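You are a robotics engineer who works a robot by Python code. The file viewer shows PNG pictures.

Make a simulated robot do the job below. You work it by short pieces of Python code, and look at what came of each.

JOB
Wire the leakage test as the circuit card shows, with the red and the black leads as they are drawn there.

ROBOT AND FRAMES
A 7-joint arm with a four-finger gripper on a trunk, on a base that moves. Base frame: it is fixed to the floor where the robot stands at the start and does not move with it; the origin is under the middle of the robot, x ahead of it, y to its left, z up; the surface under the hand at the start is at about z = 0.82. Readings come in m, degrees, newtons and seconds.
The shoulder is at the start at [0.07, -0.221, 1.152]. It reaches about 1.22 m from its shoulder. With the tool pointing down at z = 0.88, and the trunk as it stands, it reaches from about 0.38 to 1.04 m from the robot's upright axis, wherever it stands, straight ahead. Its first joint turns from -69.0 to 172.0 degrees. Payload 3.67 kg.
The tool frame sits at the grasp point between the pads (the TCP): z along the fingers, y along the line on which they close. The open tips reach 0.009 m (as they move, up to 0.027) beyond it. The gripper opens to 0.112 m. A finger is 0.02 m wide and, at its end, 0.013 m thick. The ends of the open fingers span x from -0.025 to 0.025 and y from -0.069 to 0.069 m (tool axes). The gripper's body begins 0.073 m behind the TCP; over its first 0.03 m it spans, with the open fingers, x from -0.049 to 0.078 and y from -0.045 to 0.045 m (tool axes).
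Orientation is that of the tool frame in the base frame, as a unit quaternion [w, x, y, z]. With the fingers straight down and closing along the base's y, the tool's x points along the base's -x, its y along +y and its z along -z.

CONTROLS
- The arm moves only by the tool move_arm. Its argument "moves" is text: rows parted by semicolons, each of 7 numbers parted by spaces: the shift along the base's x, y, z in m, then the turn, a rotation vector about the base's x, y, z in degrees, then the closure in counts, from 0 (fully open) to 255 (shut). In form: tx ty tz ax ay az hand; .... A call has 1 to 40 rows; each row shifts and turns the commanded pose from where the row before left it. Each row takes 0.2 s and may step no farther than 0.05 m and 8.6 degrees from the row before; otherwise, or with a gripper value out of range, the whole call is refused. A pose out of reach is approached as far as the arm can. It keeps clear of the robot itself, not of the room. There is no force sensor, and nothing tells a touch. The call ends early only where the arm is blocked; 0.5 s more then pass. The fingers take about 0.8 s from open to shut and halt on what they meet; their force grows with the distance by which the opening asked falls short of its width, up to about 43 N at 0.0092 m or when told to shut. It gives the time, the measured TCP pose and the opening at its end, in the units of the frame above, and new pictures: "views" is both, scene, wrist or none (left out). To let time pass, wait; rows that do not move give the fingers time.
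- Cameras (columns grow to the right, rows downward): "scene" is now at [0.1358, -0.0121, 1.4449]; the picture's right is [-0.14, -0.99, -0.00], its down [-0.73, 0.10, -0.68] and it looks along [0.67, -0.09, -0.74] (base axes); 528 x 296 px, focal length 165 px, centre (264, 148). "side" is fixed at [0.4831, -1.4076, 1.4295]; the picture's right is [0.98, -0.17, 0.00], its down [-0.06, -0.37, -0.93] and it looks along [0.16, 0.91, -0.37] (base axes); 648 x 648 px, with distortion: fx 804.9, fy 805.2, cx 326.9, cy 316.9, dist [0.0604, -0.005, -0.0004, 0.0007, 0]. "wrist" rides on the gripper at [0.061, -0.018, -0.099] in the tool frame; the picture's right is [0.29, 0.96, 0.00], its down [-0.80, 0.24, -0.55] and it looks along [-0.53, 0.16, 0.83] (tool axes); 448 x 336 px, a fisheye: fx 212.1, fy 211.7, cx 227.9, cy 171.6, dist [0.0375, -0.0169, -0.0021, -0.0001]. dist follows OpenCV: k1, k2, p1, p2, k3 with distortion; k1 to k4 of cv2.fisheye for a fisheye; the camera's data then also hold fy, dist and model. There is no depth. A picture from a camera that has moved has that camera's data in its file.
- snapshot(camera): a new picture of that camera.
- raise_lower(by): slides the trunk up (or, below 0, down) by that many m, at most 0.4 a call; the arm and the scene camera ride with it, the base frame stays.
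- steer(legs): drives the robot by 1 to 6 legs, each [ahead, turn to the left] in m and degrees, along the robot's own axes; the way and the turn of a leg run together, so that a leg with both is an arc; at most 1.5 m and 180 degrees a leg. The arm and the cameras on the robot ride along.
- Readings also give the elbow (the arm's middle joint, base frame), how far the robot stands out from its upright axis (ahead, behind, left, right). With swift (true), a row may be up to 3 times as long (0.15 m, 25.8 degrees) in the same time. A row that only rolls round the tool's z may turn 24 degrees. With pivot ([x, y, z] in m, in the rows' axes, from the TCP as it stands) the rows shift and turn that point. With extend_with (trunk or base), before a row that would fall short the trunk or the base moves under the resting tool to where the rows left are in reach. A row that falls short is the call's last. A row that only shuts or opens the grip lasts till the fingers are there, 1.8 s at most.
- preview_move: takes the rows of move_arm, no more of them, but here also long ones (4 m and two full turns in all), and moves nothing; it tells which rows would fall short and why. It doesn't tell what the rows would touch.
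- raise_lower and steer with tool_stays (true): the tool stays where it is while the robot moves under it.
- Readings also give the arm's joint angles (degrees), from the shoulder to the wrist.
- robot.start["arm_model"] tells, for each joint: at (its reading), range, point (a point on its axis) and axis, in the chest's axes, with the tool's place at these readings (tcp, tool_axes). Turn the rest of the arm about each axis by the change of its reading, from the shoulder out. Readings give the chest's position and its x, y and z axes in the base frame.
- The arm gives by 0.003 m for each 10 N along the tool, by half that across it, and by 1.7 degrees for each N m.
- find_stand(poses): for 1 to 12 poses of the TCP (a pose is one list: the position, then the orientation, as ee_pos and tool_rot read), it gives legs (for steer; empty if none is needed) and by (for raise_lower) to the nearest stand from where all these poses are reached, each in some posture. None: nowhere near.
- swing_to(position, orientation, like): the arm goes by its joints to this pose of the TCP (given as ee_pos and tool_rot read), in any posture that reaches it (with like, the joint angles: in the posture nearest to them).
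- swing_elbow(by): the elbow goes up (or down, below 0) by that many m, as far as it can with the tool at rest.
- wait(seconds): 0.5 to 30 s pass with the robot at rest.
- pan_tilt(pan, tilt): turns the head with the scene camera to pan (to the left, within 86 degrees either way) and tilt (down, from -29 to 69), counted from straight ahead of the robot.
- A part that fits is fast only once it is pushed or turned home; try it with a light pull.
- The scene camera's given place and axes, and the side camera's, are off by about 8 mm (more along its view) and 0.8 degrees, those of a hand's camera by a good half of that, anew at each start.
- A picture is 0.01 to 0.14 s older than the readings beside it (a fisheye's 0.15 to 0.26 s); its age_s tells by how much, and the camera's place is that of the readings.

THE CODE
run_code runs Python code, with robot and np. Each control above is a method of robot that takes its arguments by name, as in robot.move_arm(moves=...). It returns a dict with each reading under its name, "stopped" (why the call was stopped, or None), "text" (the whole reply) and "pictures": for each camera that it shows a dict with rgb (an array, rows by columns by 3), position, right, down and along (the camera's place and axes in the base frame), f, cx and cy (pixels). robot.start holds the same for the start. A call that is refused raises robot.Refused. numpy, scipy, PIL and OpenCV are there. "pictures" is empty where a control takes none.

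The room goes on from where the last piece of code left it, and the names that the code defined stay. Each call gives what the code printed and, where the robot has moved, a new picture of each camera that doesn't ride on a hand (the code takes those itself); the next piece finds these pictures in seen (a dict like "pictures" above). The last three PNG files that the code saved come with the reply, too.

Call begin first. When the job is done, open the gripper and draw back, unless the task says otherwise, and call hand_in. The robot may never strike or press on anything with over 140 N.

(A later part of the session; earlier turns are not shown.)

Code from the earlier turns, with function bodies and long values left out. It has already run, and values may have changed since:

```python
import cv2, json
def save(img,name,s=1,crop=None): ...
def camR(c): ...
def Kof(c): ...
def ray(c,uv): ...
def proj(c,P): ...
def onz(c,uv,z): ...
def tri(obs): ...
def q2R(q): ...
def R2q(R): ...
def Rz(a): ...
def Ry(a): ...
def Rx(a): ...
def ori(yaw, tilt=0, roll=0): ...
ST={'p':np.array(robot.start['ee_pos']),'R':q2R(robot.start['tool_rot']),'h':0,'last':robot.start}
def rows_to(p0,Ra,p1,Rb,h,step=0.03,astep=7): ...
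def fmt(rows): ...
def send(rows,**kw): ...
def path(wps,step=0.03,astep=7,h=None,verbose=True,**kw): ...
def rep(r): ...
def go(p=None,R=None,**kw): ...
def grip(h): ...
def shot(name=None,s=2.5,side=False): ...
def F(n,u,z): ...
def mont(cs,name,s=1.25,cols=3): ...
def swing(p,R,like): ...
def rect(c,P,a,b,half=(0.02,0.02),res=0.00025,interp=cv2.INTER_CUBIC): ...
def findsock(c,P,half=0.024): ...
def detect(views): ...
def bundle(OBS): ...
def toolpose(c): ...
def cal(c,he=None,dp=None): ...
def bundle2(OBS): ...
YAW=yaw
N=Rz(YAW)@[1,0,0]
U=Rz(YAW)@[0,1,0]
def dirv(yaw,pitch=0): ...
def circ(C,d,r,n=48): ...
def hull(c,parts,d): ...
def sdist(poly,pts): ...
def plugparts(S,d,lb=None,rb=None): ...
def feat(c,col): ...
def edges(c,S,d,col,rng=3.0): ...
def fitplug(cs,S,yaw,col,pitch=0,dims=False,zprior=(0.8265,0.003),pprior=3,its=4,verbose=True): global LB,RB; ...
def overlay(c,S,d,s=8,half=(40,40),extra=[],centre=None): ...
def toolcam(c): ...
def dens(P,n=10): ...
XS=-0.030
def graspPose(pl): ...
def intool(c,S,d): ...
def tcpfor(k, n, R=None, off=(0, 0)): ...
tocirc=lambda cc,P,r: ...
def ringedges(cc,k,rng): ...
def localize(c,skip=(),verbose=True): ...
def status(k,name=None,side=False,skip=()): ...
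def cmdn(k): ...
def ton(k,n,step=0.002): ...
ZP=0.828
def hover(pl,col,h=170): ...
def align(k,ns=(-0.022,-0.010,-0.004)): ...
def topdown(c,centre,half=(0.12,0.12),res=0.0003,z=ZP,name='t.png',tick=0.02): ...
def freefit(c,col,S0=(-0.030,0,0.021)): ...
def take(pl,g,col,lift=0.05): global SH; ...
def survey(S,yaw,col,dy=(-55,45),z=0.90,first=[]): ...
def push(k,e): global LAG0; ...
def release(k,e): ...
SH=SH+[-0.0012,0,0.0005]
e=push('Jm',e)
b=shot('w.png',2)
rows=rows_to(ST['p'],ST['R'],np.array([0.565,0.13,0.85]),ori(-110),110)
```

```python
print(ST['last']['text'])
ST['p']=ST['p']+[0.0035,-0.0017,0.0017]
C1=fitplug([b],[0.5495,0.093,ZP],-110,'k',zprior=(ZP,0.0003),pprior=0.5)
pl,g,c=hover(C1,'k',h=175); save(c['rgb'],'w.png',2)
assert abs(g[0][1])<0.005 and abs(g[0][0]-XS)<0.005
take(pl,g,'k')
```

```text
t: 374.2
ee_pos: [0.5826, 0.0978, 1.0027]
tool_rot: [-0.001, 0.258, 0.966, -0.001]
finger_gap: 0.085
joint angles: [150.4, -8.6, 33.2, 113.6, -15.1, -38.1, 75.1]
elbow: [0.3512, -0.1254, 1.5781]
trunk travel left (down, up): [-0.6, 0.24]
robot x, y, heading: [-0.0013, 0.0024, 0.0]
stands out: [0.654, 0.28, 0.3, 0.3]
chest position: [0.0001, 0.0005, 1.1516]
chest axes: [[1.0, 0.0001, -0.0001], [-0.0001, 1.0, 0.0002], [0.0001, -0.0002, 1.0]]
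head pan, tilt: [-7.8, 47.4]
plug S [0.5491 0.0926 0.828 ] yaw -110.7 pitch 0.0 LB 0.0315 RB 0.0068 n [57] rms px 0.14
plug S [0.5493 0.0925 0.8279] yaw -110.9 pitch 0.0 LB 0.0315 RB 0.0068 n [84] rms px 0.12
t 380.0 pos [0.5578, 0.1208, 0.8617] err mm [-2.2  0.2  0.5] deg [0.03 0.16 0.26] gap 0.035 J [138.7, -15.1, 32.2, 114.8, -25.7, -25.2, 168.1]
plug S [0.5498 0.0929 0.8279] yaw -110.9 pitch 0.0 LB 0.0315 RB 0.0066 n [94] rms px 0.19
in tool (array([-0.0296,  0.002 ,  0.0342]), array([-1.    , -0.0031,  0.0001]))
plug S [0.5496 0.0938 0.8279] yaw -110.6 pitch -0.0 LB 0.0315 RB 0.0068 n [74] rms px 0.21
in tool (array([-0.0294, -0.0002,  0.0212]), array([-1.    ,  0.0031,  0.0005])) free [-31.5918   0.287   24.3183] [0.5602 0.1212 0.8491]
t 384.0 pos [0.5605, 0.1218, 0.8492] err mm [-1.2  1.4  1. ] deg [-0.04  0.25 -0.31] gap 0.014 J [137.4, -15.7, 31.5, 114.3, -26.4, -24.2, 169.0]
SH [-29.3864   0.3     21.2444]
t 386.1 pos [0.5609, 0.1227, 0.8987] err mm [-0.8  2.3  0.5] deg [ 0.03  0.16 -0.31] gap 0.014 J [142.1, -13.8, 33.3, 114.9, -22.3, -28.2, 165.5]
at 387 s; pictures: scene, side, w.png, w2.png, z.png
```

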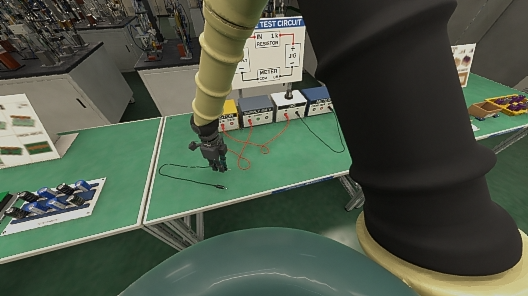

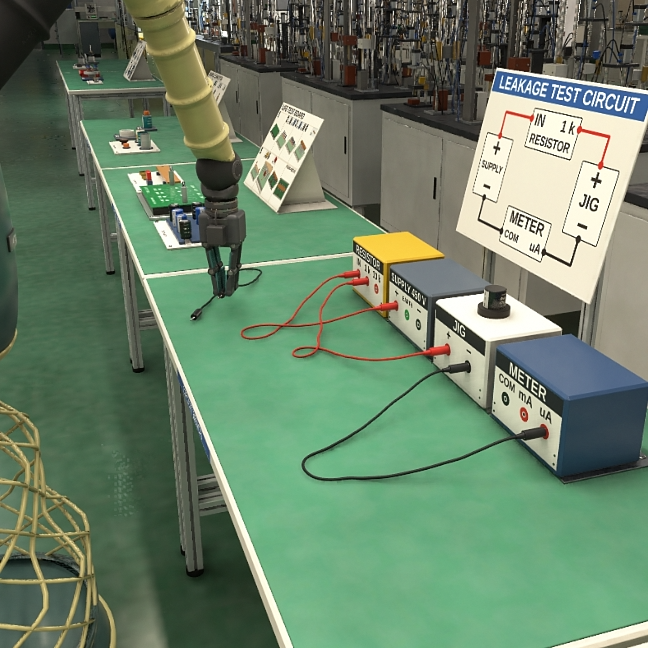

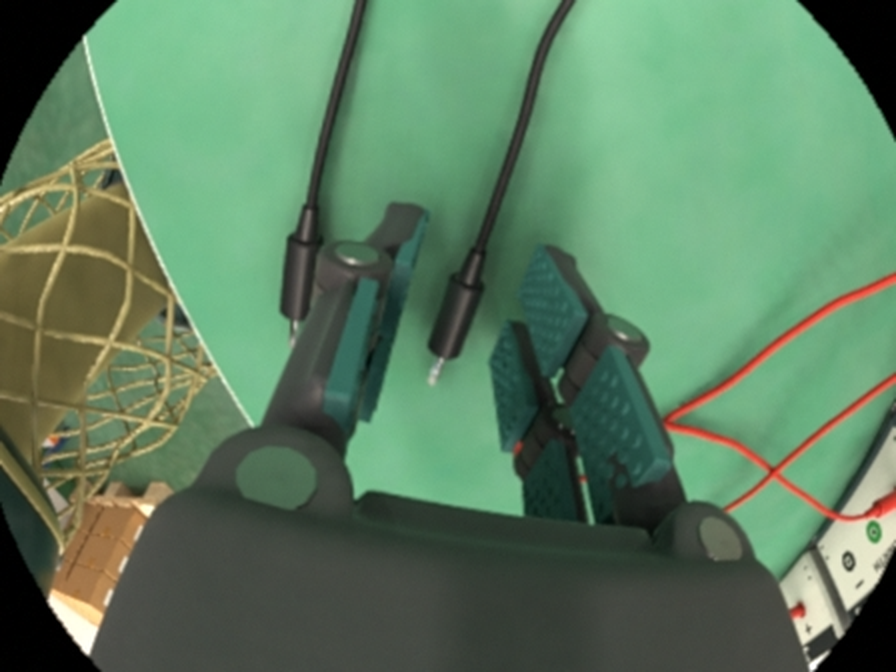

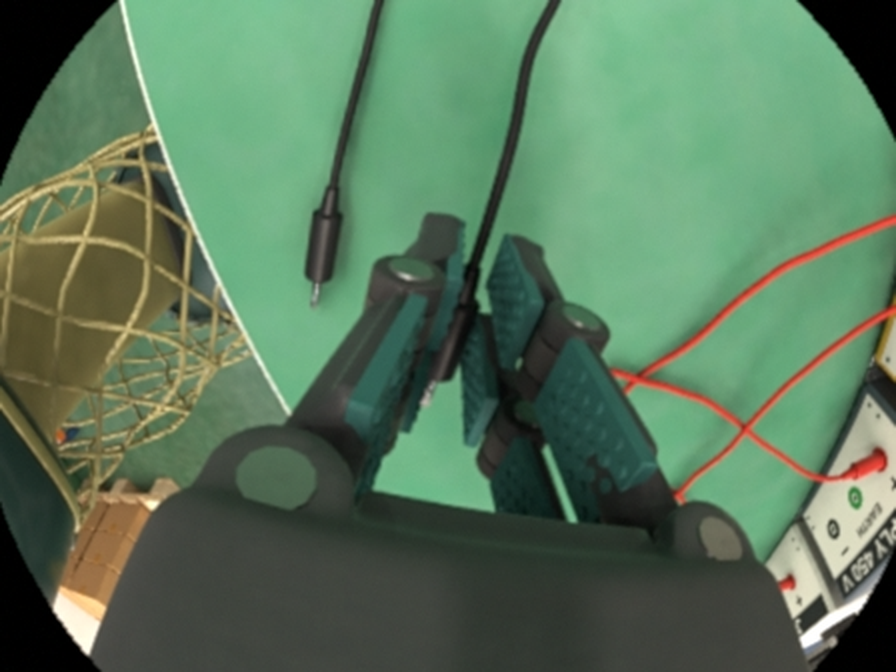

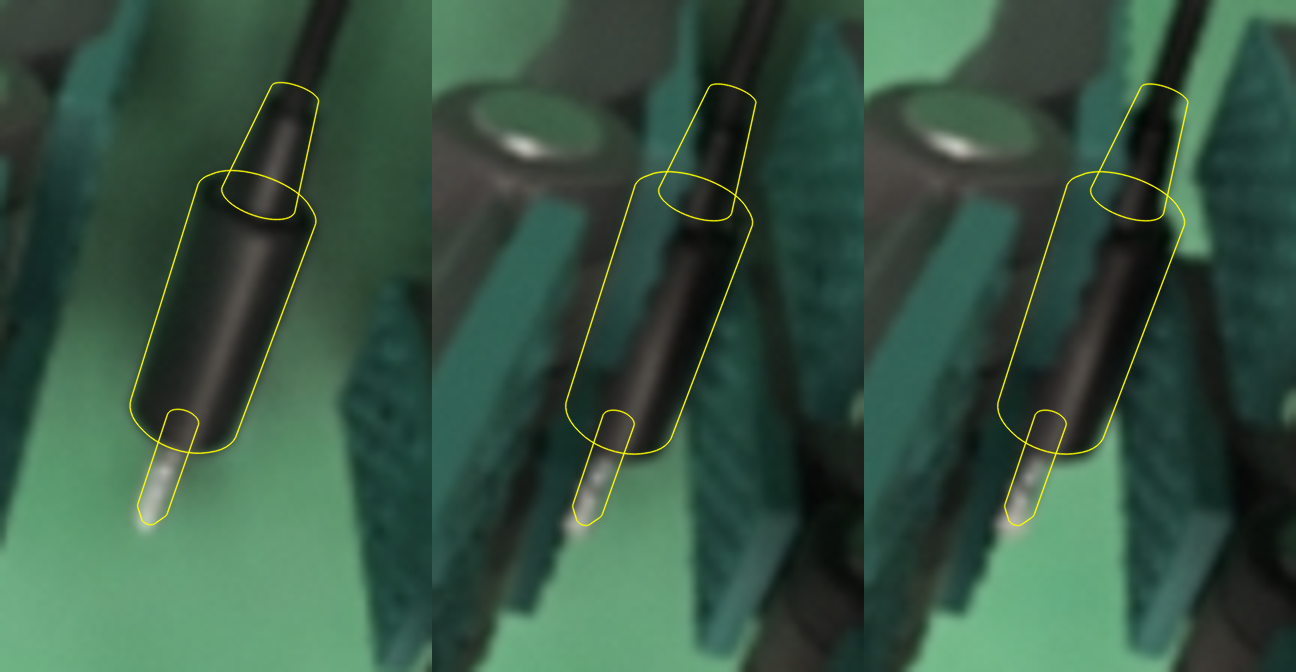

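```python
SH=SH+[-0.0012,-0.0003,0.0003]
path([([0.58,0.10,0.99],ori(-100)),([0.70,-0.05,1.0],ori(-50)),(tcpfor('Sm',-0.04)+[0,0,0.06],ori(YAW))],step=0.02)
e=align('Sm')
```

```text
t 392.0 pos [0.7985, -0.1365, 0.9582] err mm [-1.7  0.7  1.7] deg [-0.09 -0.35  0.01] gap 0.014 J [123.5, 26.5, 43.2, 94.4, -58.8, -61.4, 39.1]
loc {'R10k': 16, 'Sm': 32, 'Jp': 34, 'Jm': 38} dp nuz [-0.41 -0.69 -0.22] sd [0.15 0.16 0.17] rms 0.33 dr 0.05
tip nuz mm [-30.47   0.47   0.03] cmd [-30.   0.   0.] axis yaw/pitch [-0.14  0.13] gap 0.014
loc {'R10k': 14, 'Sm': 29, 'Jp': 29, 'Jm': 38} dp nuz [0.75 0.45 0.48] sd [0.14 0.15 0.17] rms 0.42 dr 0.09
tip nuz mm [-21.3    0.35   0.9 ] cmd [-21.53  -0.37  -0.02] axis yaw/pitch [-0.13  0.09] gap 0.014
loc {'R10k': 15, 'Sm': 29, 'Jp': 30, 'Jm': 35} dp nuz [-0.97  0.11 -0.4 ] sd [0.13 0.14 0.15] rms 0.5 dr 0.11
tip nuz mm [-10.66  -0.89   0.08] cmd [-10.23  -0.66  -0.74] axis yaw/pitch [-0.13  0.18] gap 0.014
loc {'R10k': 21, 'Sm': 25, 'Jp': 33, 'Jm': 39} dp nuz [-0.02  0.4   0.4 ] sd [0.1  0.13 0.14] rms 0.5 dr 0.12
tip nuz mm [-4.55 -0.18  0.45] cmd [-3.57  0.06 -0.8 ] axis yaw/pitch [-0.16  0.21] gap 0.014
at 398 s; pictures: scene, side, w.png, z.png
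```

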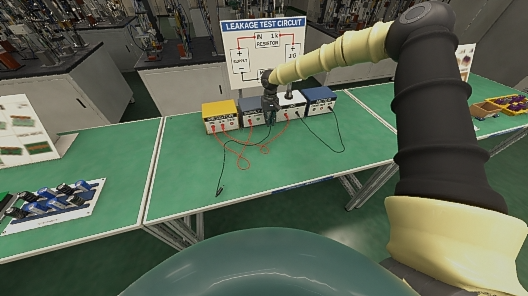

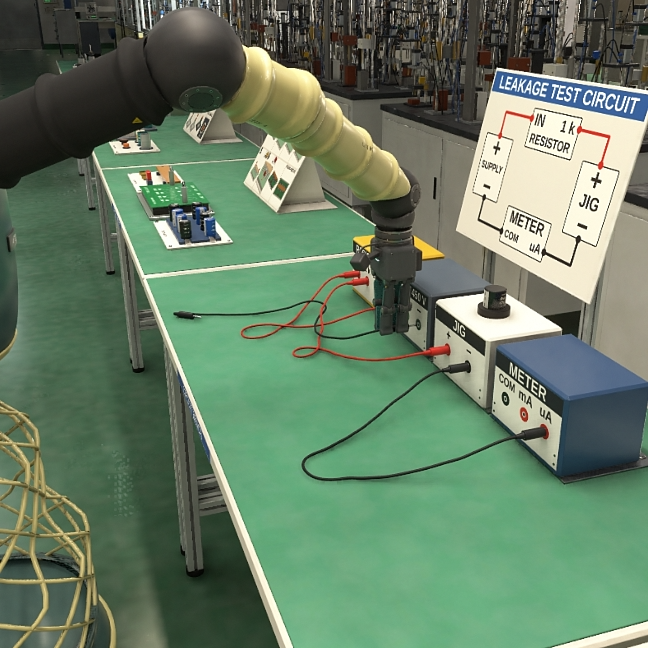

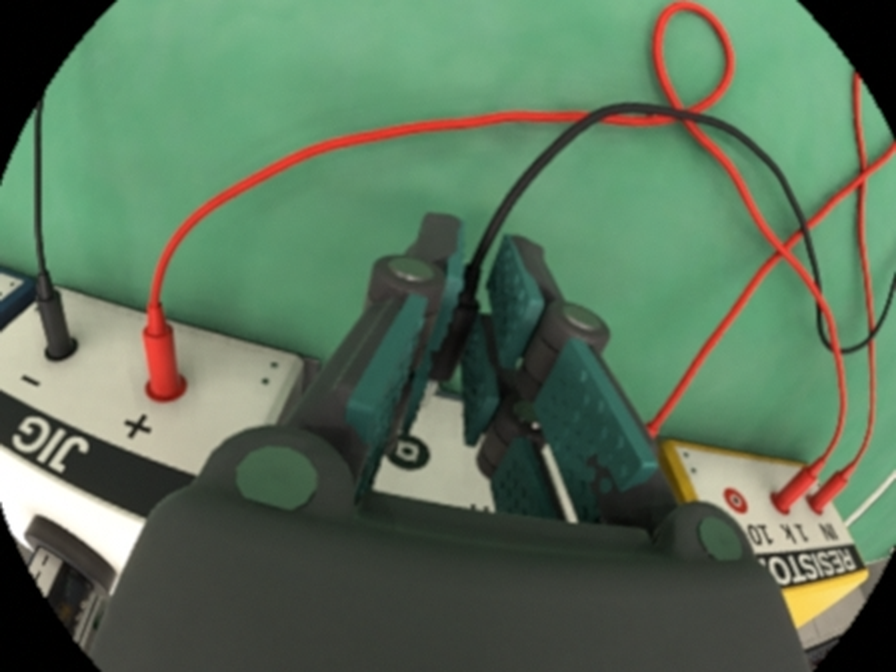

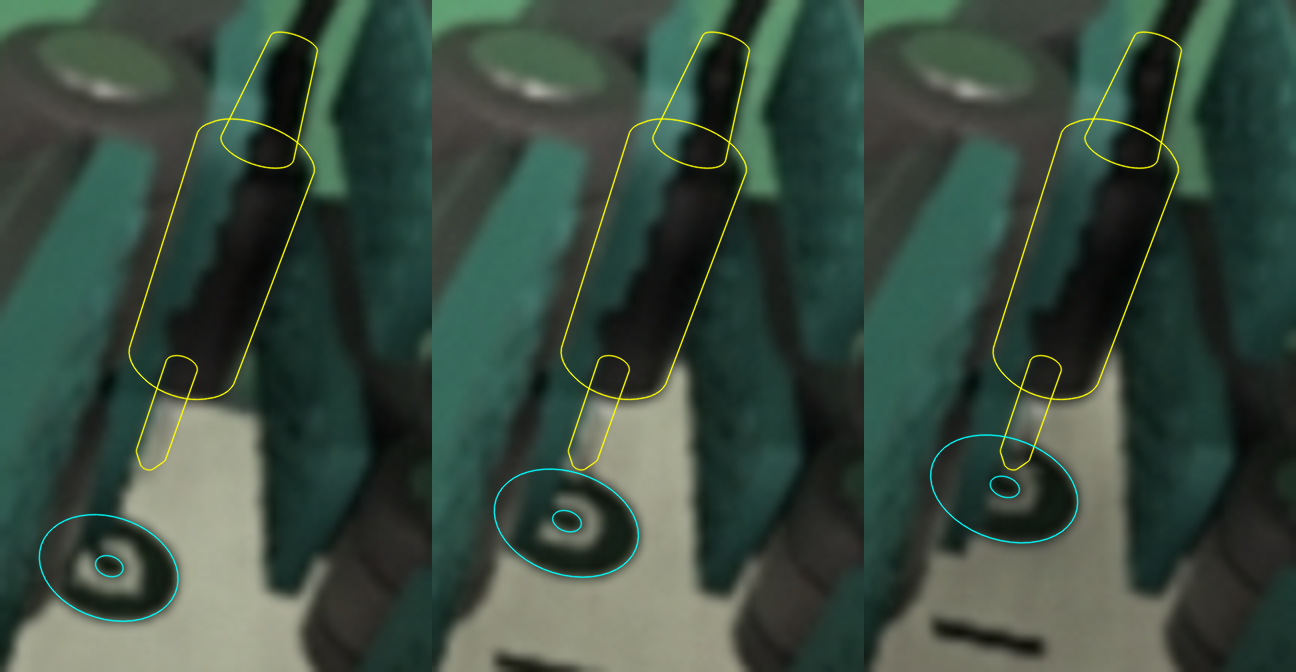

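```python
e=push('Sm',e)
```

```text
loc {'R10k': 15, 'Sm': 20, 'Jp': 30, 'Jm': 37} dp nuz [0.22 0.23 0.79] sd [0.11 0.14 0.15] rms 0.63 dr 0.11
tip nuz mm [1.08 0.08 0.2 ] cmd [ 1.98  0.19 -1.12] axis yaw/pitch [-0.2   0.28] gap 0.014
loc {'R10k': 18, 'Sm': 11, 'Jp': 31, 'Jm': 39} dp nuz [-0.21 -0.59 -0.2 ] sd [0.11 0.14 0.15] rms 0.52 dr 0.12
tip nuz mm [ 3.79 -0.11  0.4 ] cmd [ 4.98  0.19 -1.12] axis yaw/pitch [-0.24  0.27] gap 0.014
loc {'R10k': 22, 'Jp': 32, 'Jm': 39} dp nuz [ 0.6  -1.4  -0.76] sd [0.12 0.21 0.16] rms 0.55 dr 0.16
tip nuz mm [ 6.76 -0.25  0.44] cmd [ 7.98  0.19 -1.12] axis yaw/pitch [-0.25  0.17] gap 0.014
loc {'R10k': 21, 'Sp': 13, 'Jp': 30, 'Jm': 39} dp nuz [ 0.87 -1.16  0.19] sd [0.09 0.18 0.13] rms 0.6 dr 0.15
tip nuz mm [ 9.43 -0.29  0.43] cmd [10.98  0.19 -1.12] axis yaw/pitch [-0.17  0.08] gap 0.014
loc {'R10k': 21, 'Sp': 13, 'Jp': 32, 'Jm': 35} dp nuz [-0.06 -1.26  0.67] sd [0.09 0.18 0.12] rms 0.52 dr 0.12
tip nuz mm [10.6  -0.37  0.43] cmd [13.98  0.19 -1.12] axis yaw/pitch [-0.14 -0.01] gap 0.014
loc {'R10k': 22, 'Sp': 16, 'Jp': 29, 'Jm': 39} dp nuz [ 0.01 -0.33 -0.41] sd [0.09 0.17 0.11] rms 0.54 dr 0.14
tip nuz mm [13.42 -0.35  0.44] cmd [16.98  0.19 -1.12] axis yaw/pitch [-0.34 -0.06] gap 0.014
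loc {'R10k': 19, 'Sp': 19, 'Jp': 31, 'Jm': 38} dp nuz [ 0.06 -0.17  0.35] sd [0.09 0.17 0.11] rms 0.55 dr 0.13
tip nuz mm [16.03 -0.42  0.51] cmd [19.98  0.19 -1.12] axis yaw/pitch [-0.31 -0.08] gap 0.014
loc {'R10k': 24, 'Sp': 19, 'Jp': 30, 'Jm': 38} dp nuz [ 0.67  0.67 -0.66] sd [0.08 0.17 0.11] rms 0.55 dr 0.13
tip nuz mm [16.04 -0.39  0.51] cmd [22.98  0.19 -1.12] axis yaw/pitch [-0.21 -0.4 ] gap 0.014
at 408 s; pictures: scene, side, z.png
```

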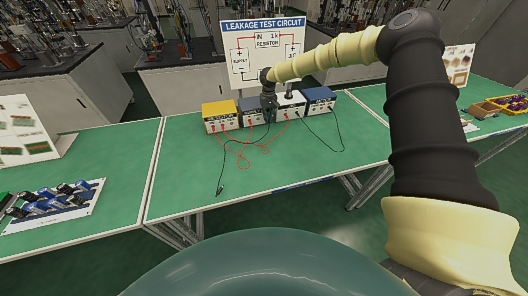

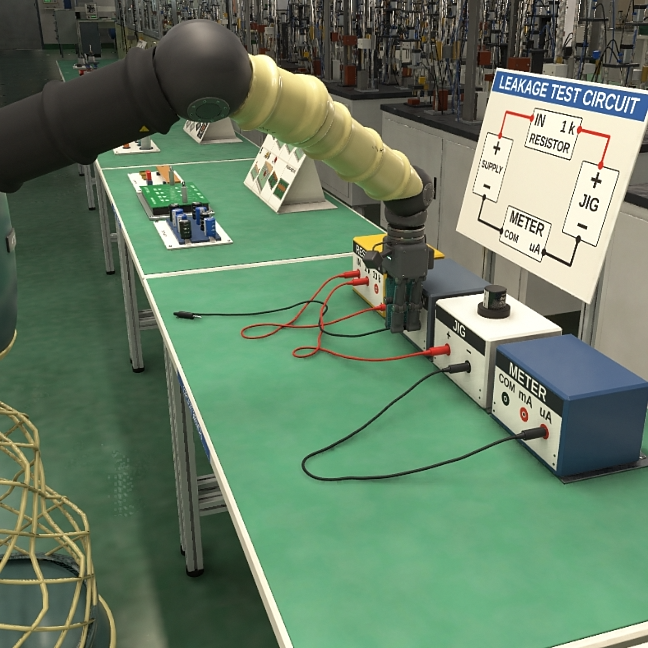

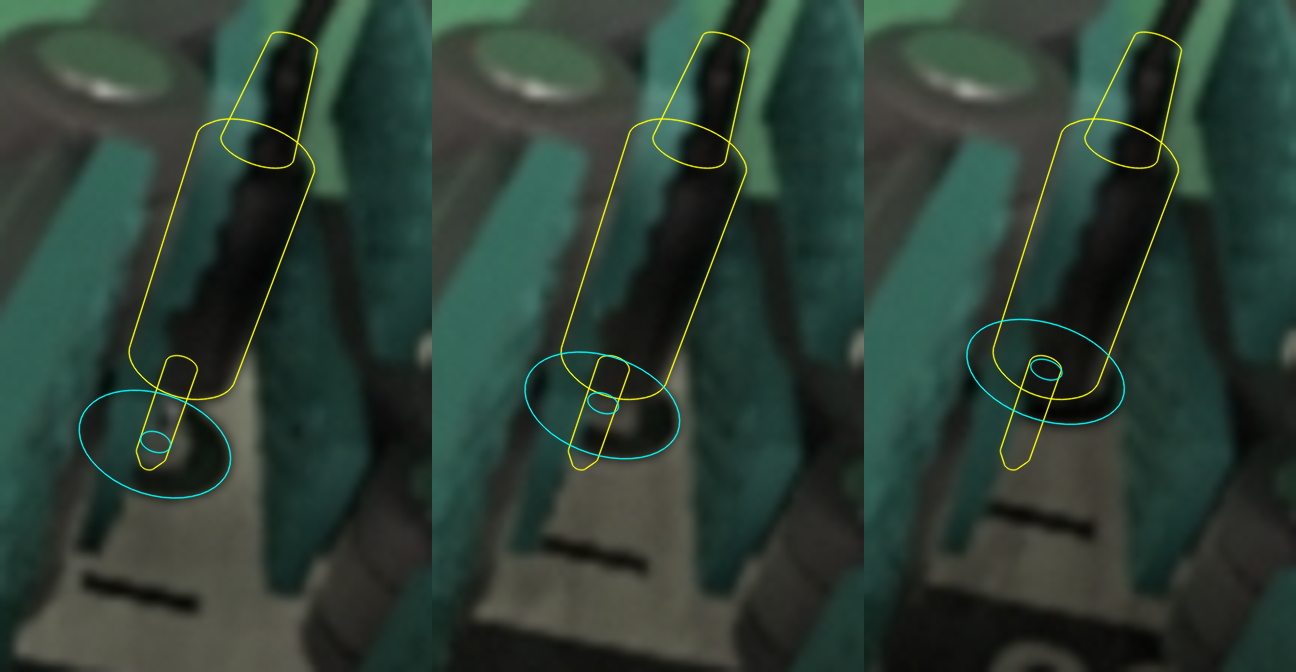

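```python
release('Sm',e)
path([([0.76,-0.10,1.02],None),([0.68,0.04,1.0],ori(YAW))],h=0)
c=shot('w.png',2.2)
go([0.52,0.11,0.97],ori(70)); b=shot(); topdown(b,(0.50,0.11),(0.12,0.12))
```

```text
loc {'R10k': 21, 'Sp': 19, 'Jp': 30, 'Jm': 36} dp nuz [ 0.64 -0.28 -0.01] sd [0.09 0.17 0.11] rms 0.53 dr 0.14
tip nuz mm [16.02 -0.4   0.5 ] cmd [15.51  0.19 -1.12] axis yaw/pitch [-0.21  0.2 ] gap 0.014
loc {'R10k': 20, 'Sp': 19, 'Jp': 31, 'Jm': 38} dp nuz [ 0.29  0.54 -0.15] sd [0.09 0.16 0.11] rms 0.54 dr 0.11
tip nuz mm [16.08 -0.46  0.48] cmd [21.01  0.19 -1.12] axis yaw/pitch [-0.32 -0.14] gap 0.014
t 413.0 pos [0.8558, -0.1278, 0.8974] err mm [-1.2  1.   2. ] deg [-0.12  0.11 -0.1 ] gap 0.0333 J [115.8, 22.2, 43.3, 83.9, -58.0, -60.2, 34.7]
loc {'R10k': 22, 'Sp': 10, 'Jp': 33, 'Jm': 39} dp nuz [-0.12 -1.18  0.14] sd [0.08 0.17 0.12] rms 0.56 dr 0.19
loc {'Sm': 36, 'Jp': 24, 'Jm': 37} dp nuz [-0.16 -0.74  0.52] sd [0.22 0.2  0.31] rms 0.51 dr 0.06
t 418.8 pos [0.6792, 0.0394, 1.0019] err mm [-0.8 -0.6  1.9] deg [ 0.13 -0.22 -0.22] gap 0.1121 J [129.5, 15.1, 49.3, 105.2, -54.6, -58.1, 57.5]
t 421.6 pos [0.5199, 0.1123, 0.972] err mm [-0.1  2.3  2. ] deg [ 0.04 -0.25  0.05] gap 0.1121 J [125.9, 12.3, 60.6, 120.5, -65.9, -57.4, 21.8]
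px->x = 0.3800 + u*0.00030 ; y = 0.2300 - v*0.00030
at 422 s; pictures: scene, side, z2.png, w.png, t.png
```

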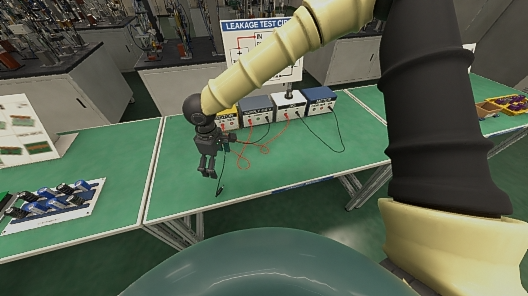

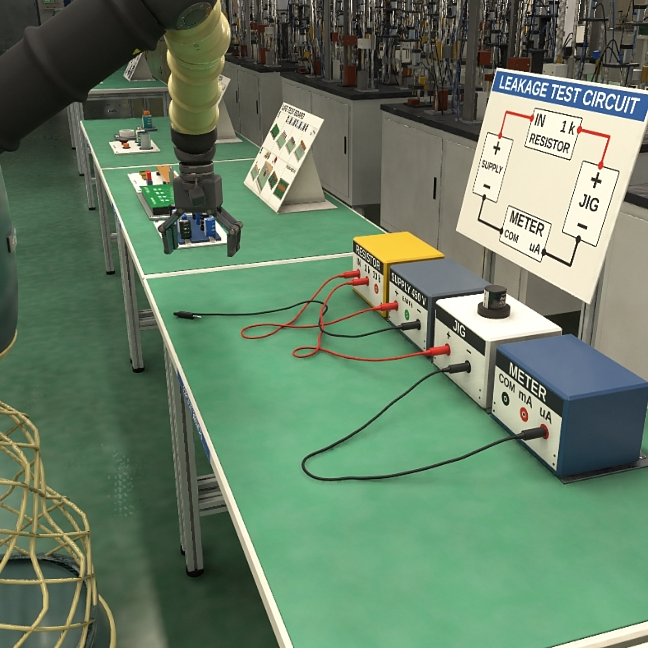

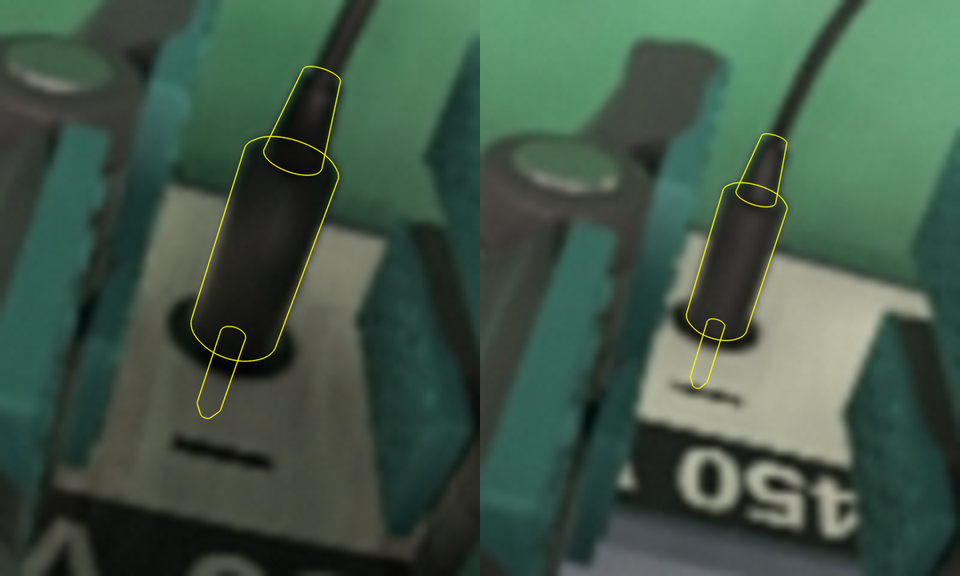

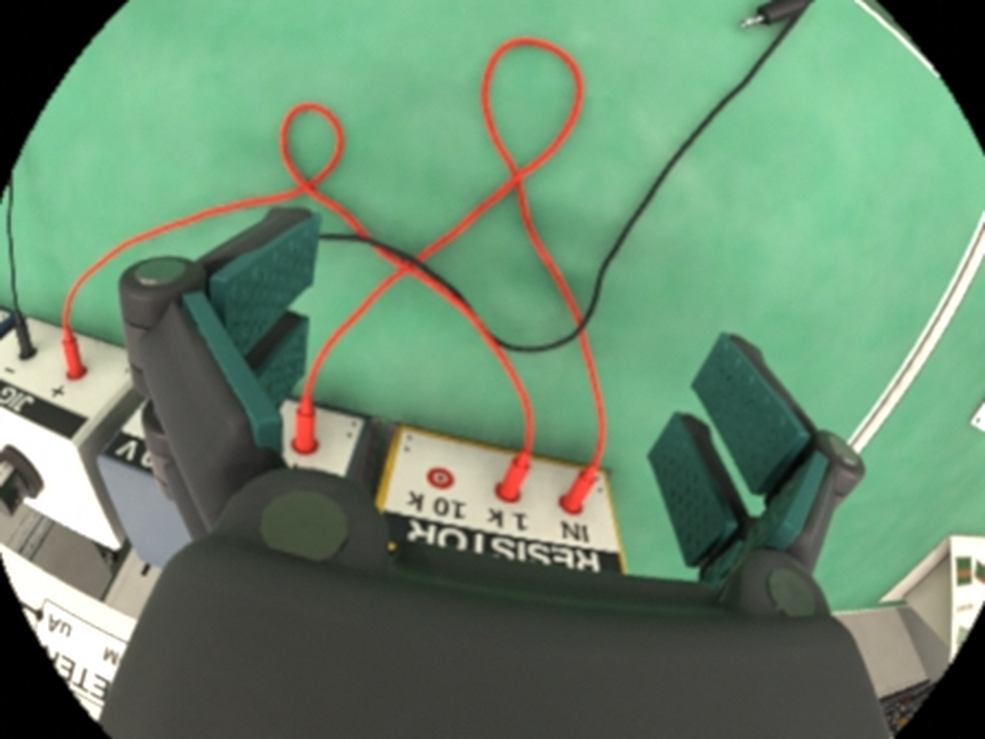

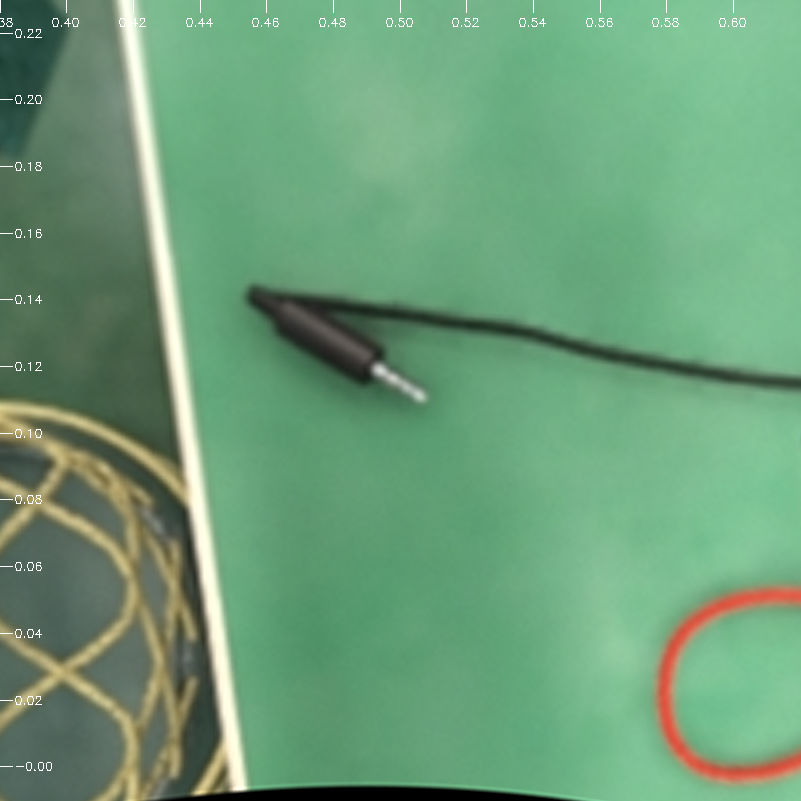

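```python
go([0.555,0.1255,0.90],ori(-12),h=195,verbose=False)
go([0.555,0.1255,0.862],step=0.01); c=shot('w.png',2.2); cc=cal(c); print(cc['pt'])
im,xs,ys=rect(cc,np.array([cc['pt'][0],cc['pt'][1],0.8225]),cc['Rt'][:,1],-cc['Rt'][:,0],(0.04,0.11),0.0003); im=im.copy()
cv2.line(im,(len(xs)//2,0),(len(xs)//2,len(ys)),(255,255,0),1)
for yy in(-0.025,0.025): v=int((yy+0.11)/0.0003); cv2.line(im,(0,v),(len(xs),v),(255,255,0),1)
save(im,'t.png',1.2)
```

```text
t 425.9 pos [0.5542, 0.1275, 0.8646] err mm [-0.8  2.   2.6] deg [-0.2   0.25 -0.17] gap 0.026 J [128.5, -2.2, 43.4, 114.9, -58.2, -37.8, 96.0]
[0.5548 0.1273 0.8641]
at 426 s; pictures: scene, side, w.png, t.png
```

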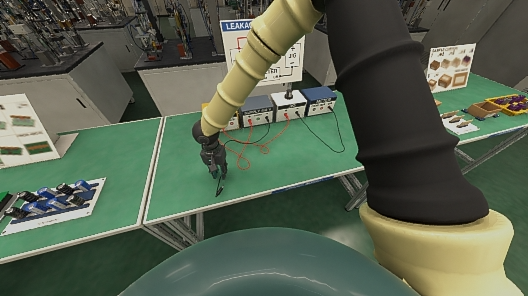

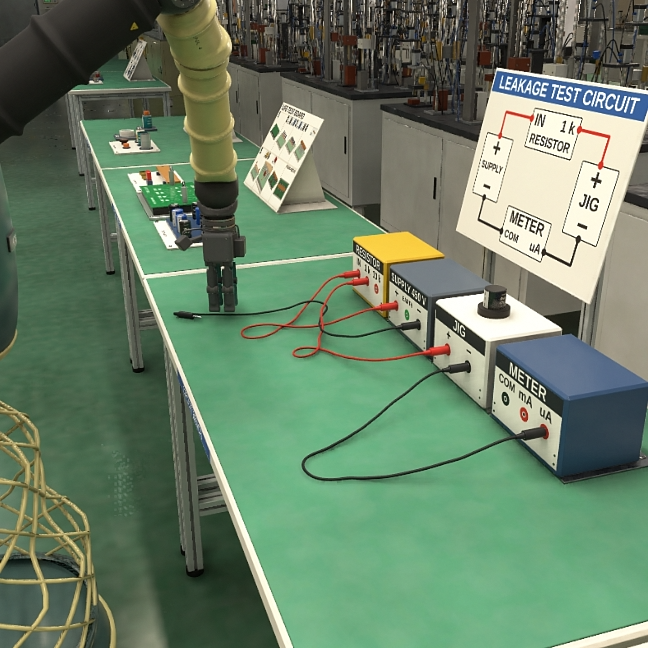

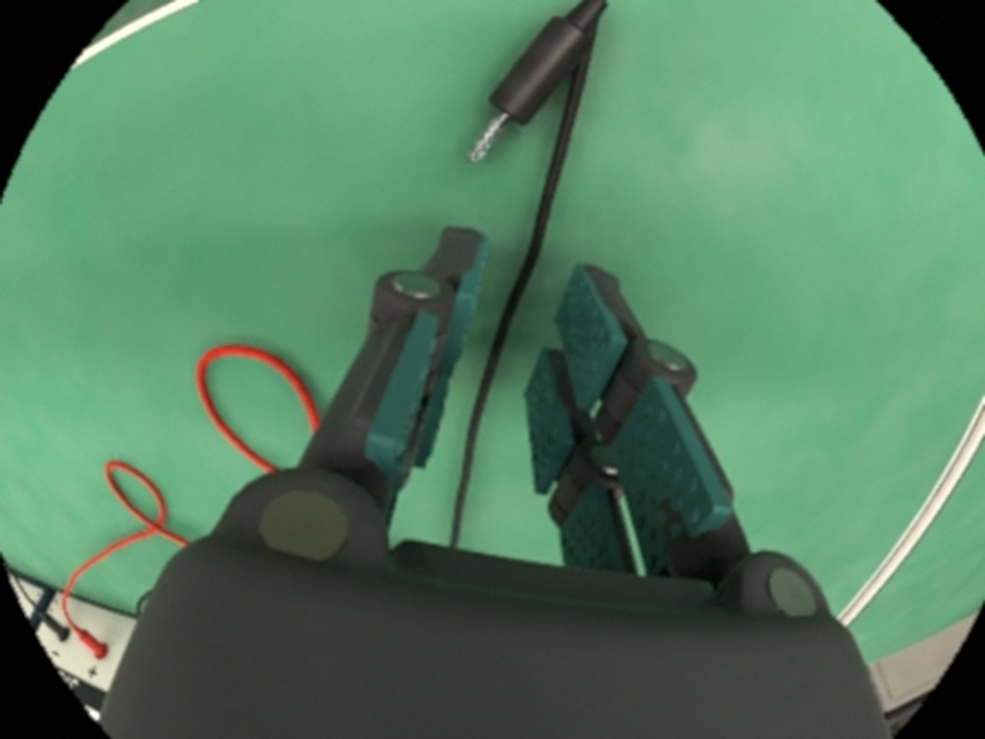

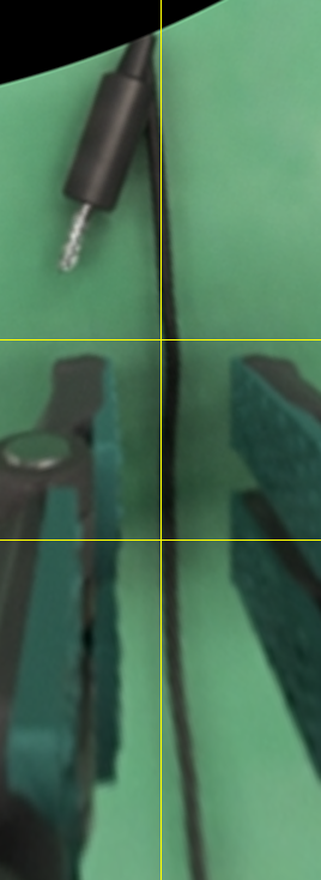

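```python
go(ST['p']+ST['R']@[0,0.002,0]+[0,0,0.8474-cc['pt'][2]],step=0.004); c=shot(); print(cal(c)['pt'])
r=send([[0,0,0,0,0,0,h] for h in (210,220,230,238,246,255,255)]); ST['h']=255; rep(r)
go(ST['p']+[0.01,-0.002,0.04],step=0.008); c=shot('w.png',2,side=True); save(c['side']['rgb'],'s.png',4,(140,200,380,380))
```

```text
t 427.7 pos [0.5544, 0.1281, 0.848] err mm [-1.   0.6  2.7] deg [-0.2   0.25 -0.17] gap 0.026 J [127.3, -3.2, 42.6, 114.3, -59.3, -36.7, 96.8]
[0.555  0.1278 0.8482]
t 430.8 pos [0.5559, 0.1289, 0.8482] err mm [0.5 1.4 2.9] deg [-0.09  0.24 -0.17] gap 0.0001 J [127.4, -3.2, 42.6, 114.3, -59.2, -36.7, 96.7]
t 432.4 pos [0.5655, 0.1274, 0.8889] err mm [0.1 1.9 3.6] deg [-0.09  0.24 -0.17] gap 0.0001 J [129.2, -0.1, 45.2, 113.8, -56.6, -40.9, 93.6]
at 433 s; pictures: scene, side, w.png, s.png
```

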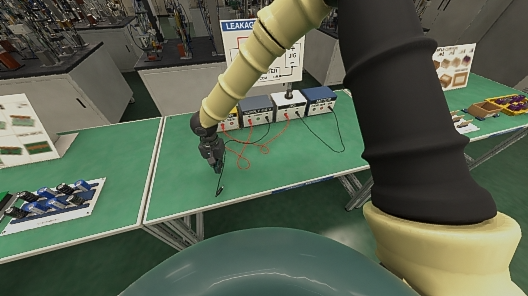

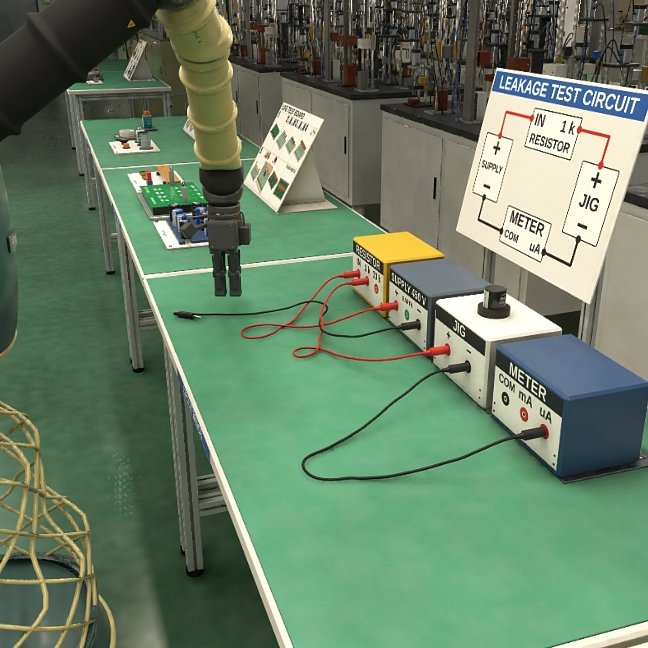

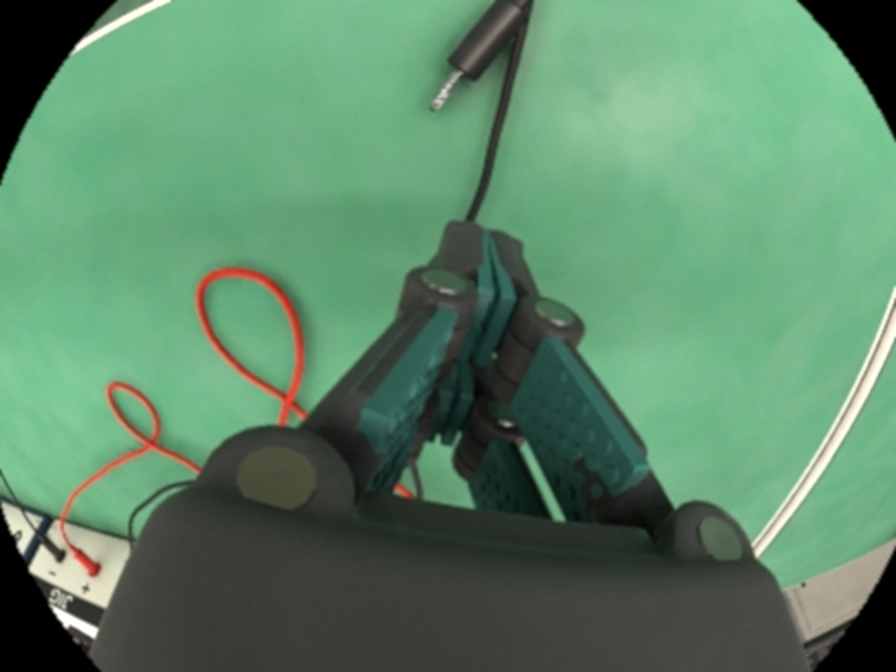

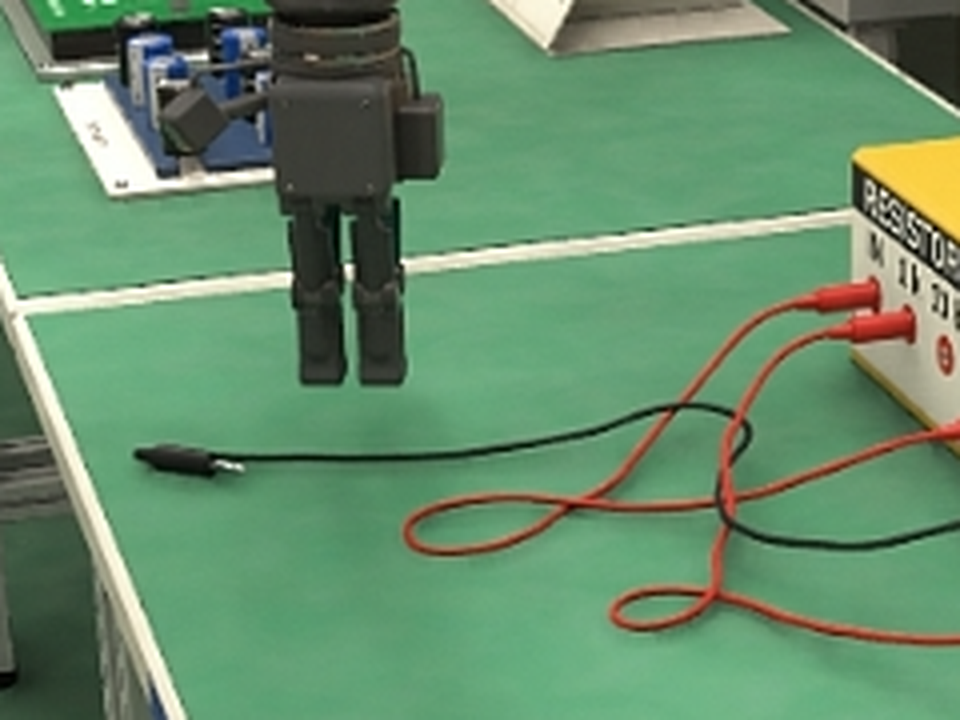

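```python
grip(215)
go(ST['p']+[-0.01,0.002,-0.04],step=0.008); c=shot(); print(cal(c)['pt'])
ims=[c['rgb'][60:230,170:300]]
for i in range(3):
    go(ST['p']+[0,0,-0.0015],verbose=False); c=shot(); print('cmd z %.4f'%ST['p'][2],cal(c)['pt']); ims.append(c['rgb'][60:230,170:300])
mont(ims,'z.png',2.5,4)
```

```text
t 433.5 pos [0.5656, 0.1274, 0.8885] err mm [0.2 1.9 3.2] deg [-0.09  0.24 -0.17] gap 0.018 J [129.2, -0.2, 45.1, 113.8, -56.6, -40.9, 93.6]
t 435.2 pos [0.5544, 0.1277, 0.8482] err mm [-1.   0.2  2.9] deg [-0.09  0.24 -0.17] gap 0.018 J [127.3, -3.0, 42.7, 114.3, -59.3, -36.8, 96.7]
[0.5555 0.1283 0.8477]
cmd z 0.8438 [0.5555 0.1285 0.8476]
cmd z 0.8423 [0.5555 0.1283 0.8475]
cmd z 0.8408 [0.5552 0.1282 0.8471]
at 438 s; pictures: scene, side, z.png
```

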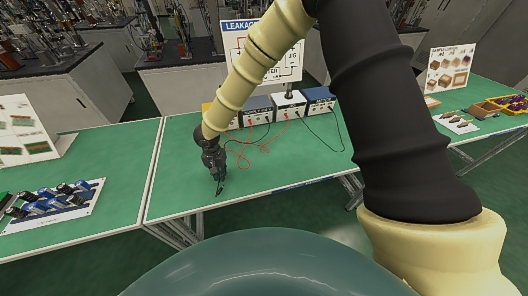

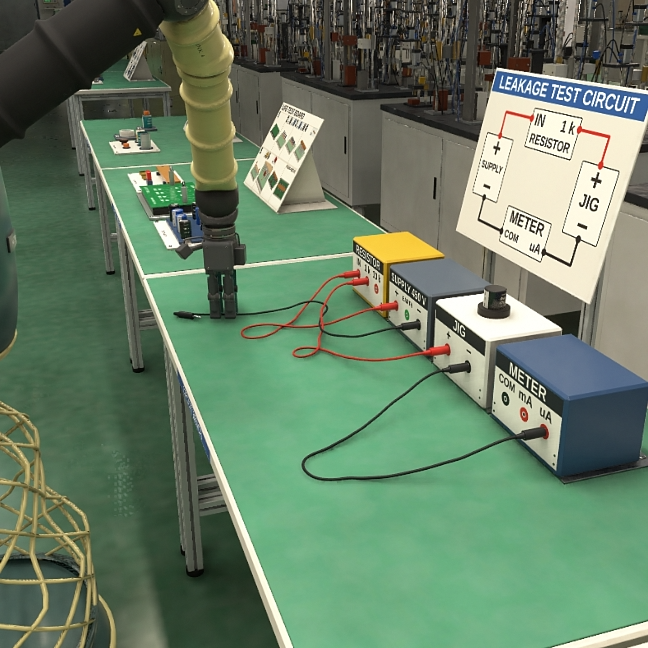

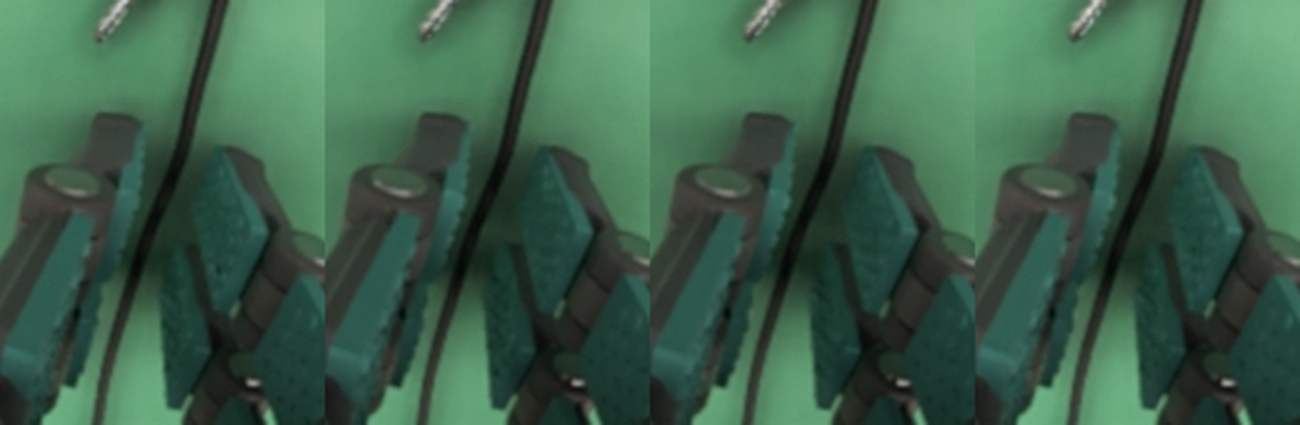

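```python
go(ST['p']+[0,0,0.0022],verbose=False)
ims=[]
for h in (228,238,246,255):
    grip(h); c=shot(); print(cal(c)['pt']); ims.append(c['rgb'][60:230,170:300])
go(ST['p']+[0,0,0.012],step=0.003); c=shot(side=True); ims.append(c['rgb'][60:230,170:300])
mont(ims,'z.png',2.2,5); save(c['side']['rgb'],'s.png',6,(150,260,320,350))
```

```text
t 439.5 pos [0.5555, 0.1284, 0.8474] err mm [0.1 0.9 4.4] deg [ 0.11 -0.01 -0.17] gap 0.0115 J [127.5, -3.4, 42.4, 114.5, -59.4, -36.2, 97.1]
[0.5551 0.1283 0.8467]
t 440.6 pos [0.5557, 0.1278, 0.846] err mm [0.3 0.3 3. ] deg [ 0.11 -0.01 -0.17] gap 0.0078 J [127.5, -3.4, 42.3, 114.5, -59.4, -36.1, 97.1]
[0.5553 0.1279 0.8458]
t 442.5 pos [0.5552, 0.1279, 0.8457] err mm [-0.2  0.4  2.7] deg [ 0.11 -0.01 -0.17] gap 0.0043 J [127.5, -3.5, 42.3, 114.5, -59.4, -36.0, 97.1]
[0.555  0.128  0.8455]
t 444.0 pos [0.5556, 0.1278, 0.8464] err mm [0.2 0.3 3.4] deg [ 0.11 -0.01 -0.17] gap 0.0033 J [127.5, -3.4, 42.3, 114.5, -59.4, -36.1, 97.0]
[0.5552 0.1279 0.8461]
t 446.0 pos [0.5555, 0.1284, 0.8569] err mm [0.1 0.9 1.9] deg [ 0.11 -0.01 -0.17] gap 0.0033 J [127.9, -2.5, 43.3, 114.6, -59.2, -37.4, 96.8]
at 447 s; pictures: scene, side, z.png, s.png
```

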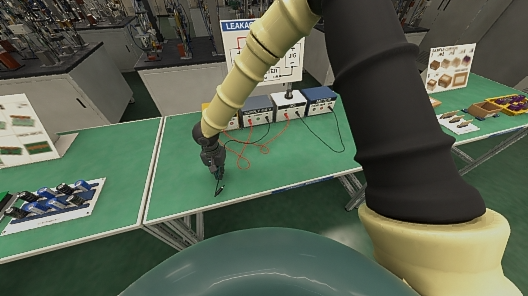

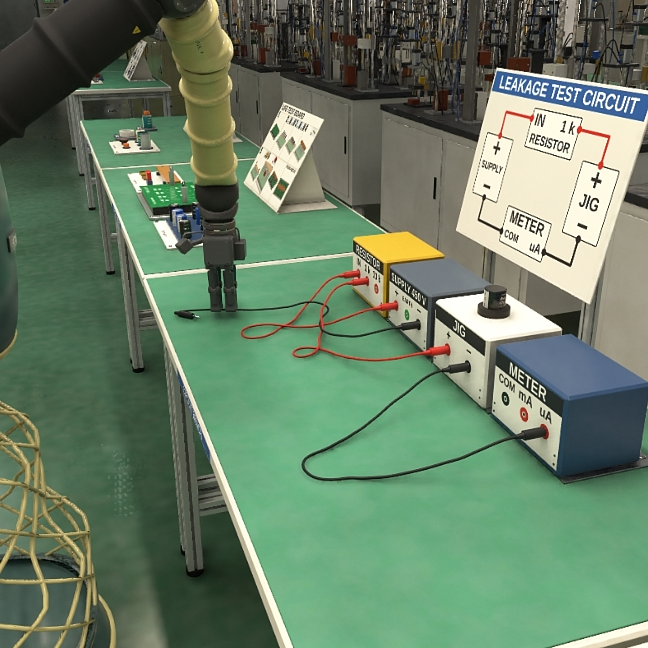

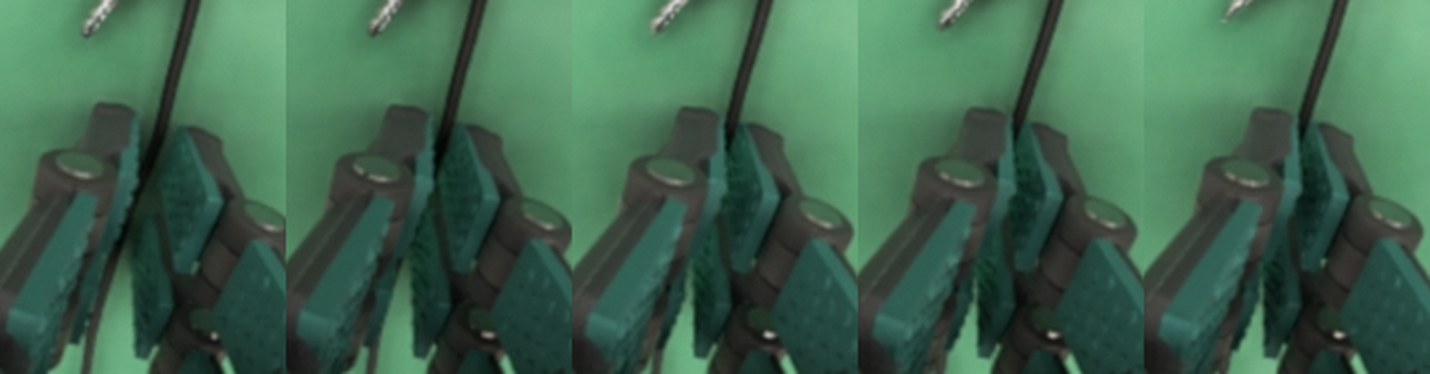

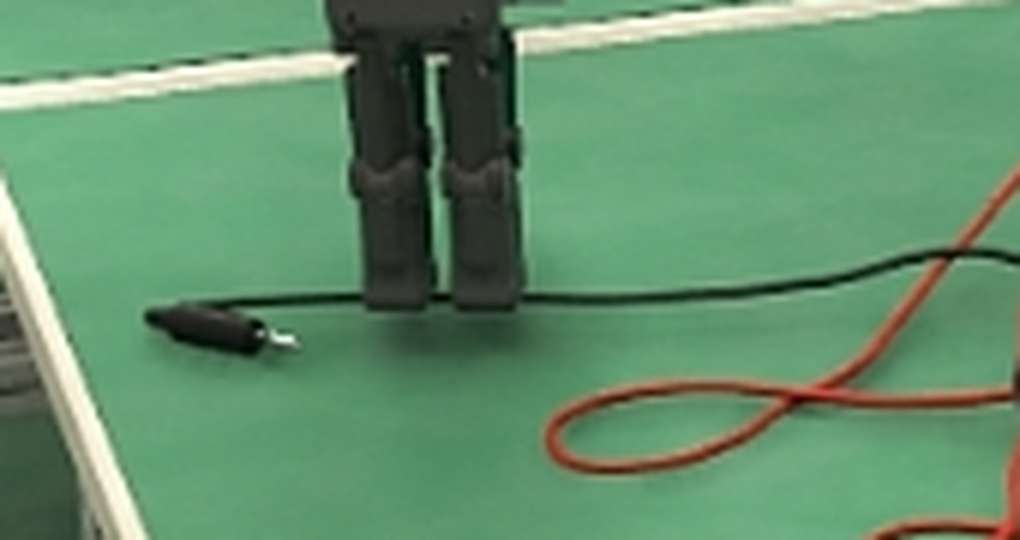

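```python
path([(ST['p']+[0.02,-0.005,0.05],None),(ST['p']+[0.05,-0.02,0.16],None)],step=0.01)
robot.wait(seconds=1.0)
c=shot('w.png',2,side=True); save(c['side']['rgb'],'s.png',4,(140,190,400,380))
```

```text
t 450.6 pos [0.6047, 0.1084, 1.0179] err mm [-0.7  0.9  2.9] deg [ 0.11 -0.01 -0.17] gap 0.0033 J [134.9, 8.0, 51.0, 110.0, -49.0, -54.2, 84.2]
at 452 s; pictures: scene, side, w.png, s.png
```

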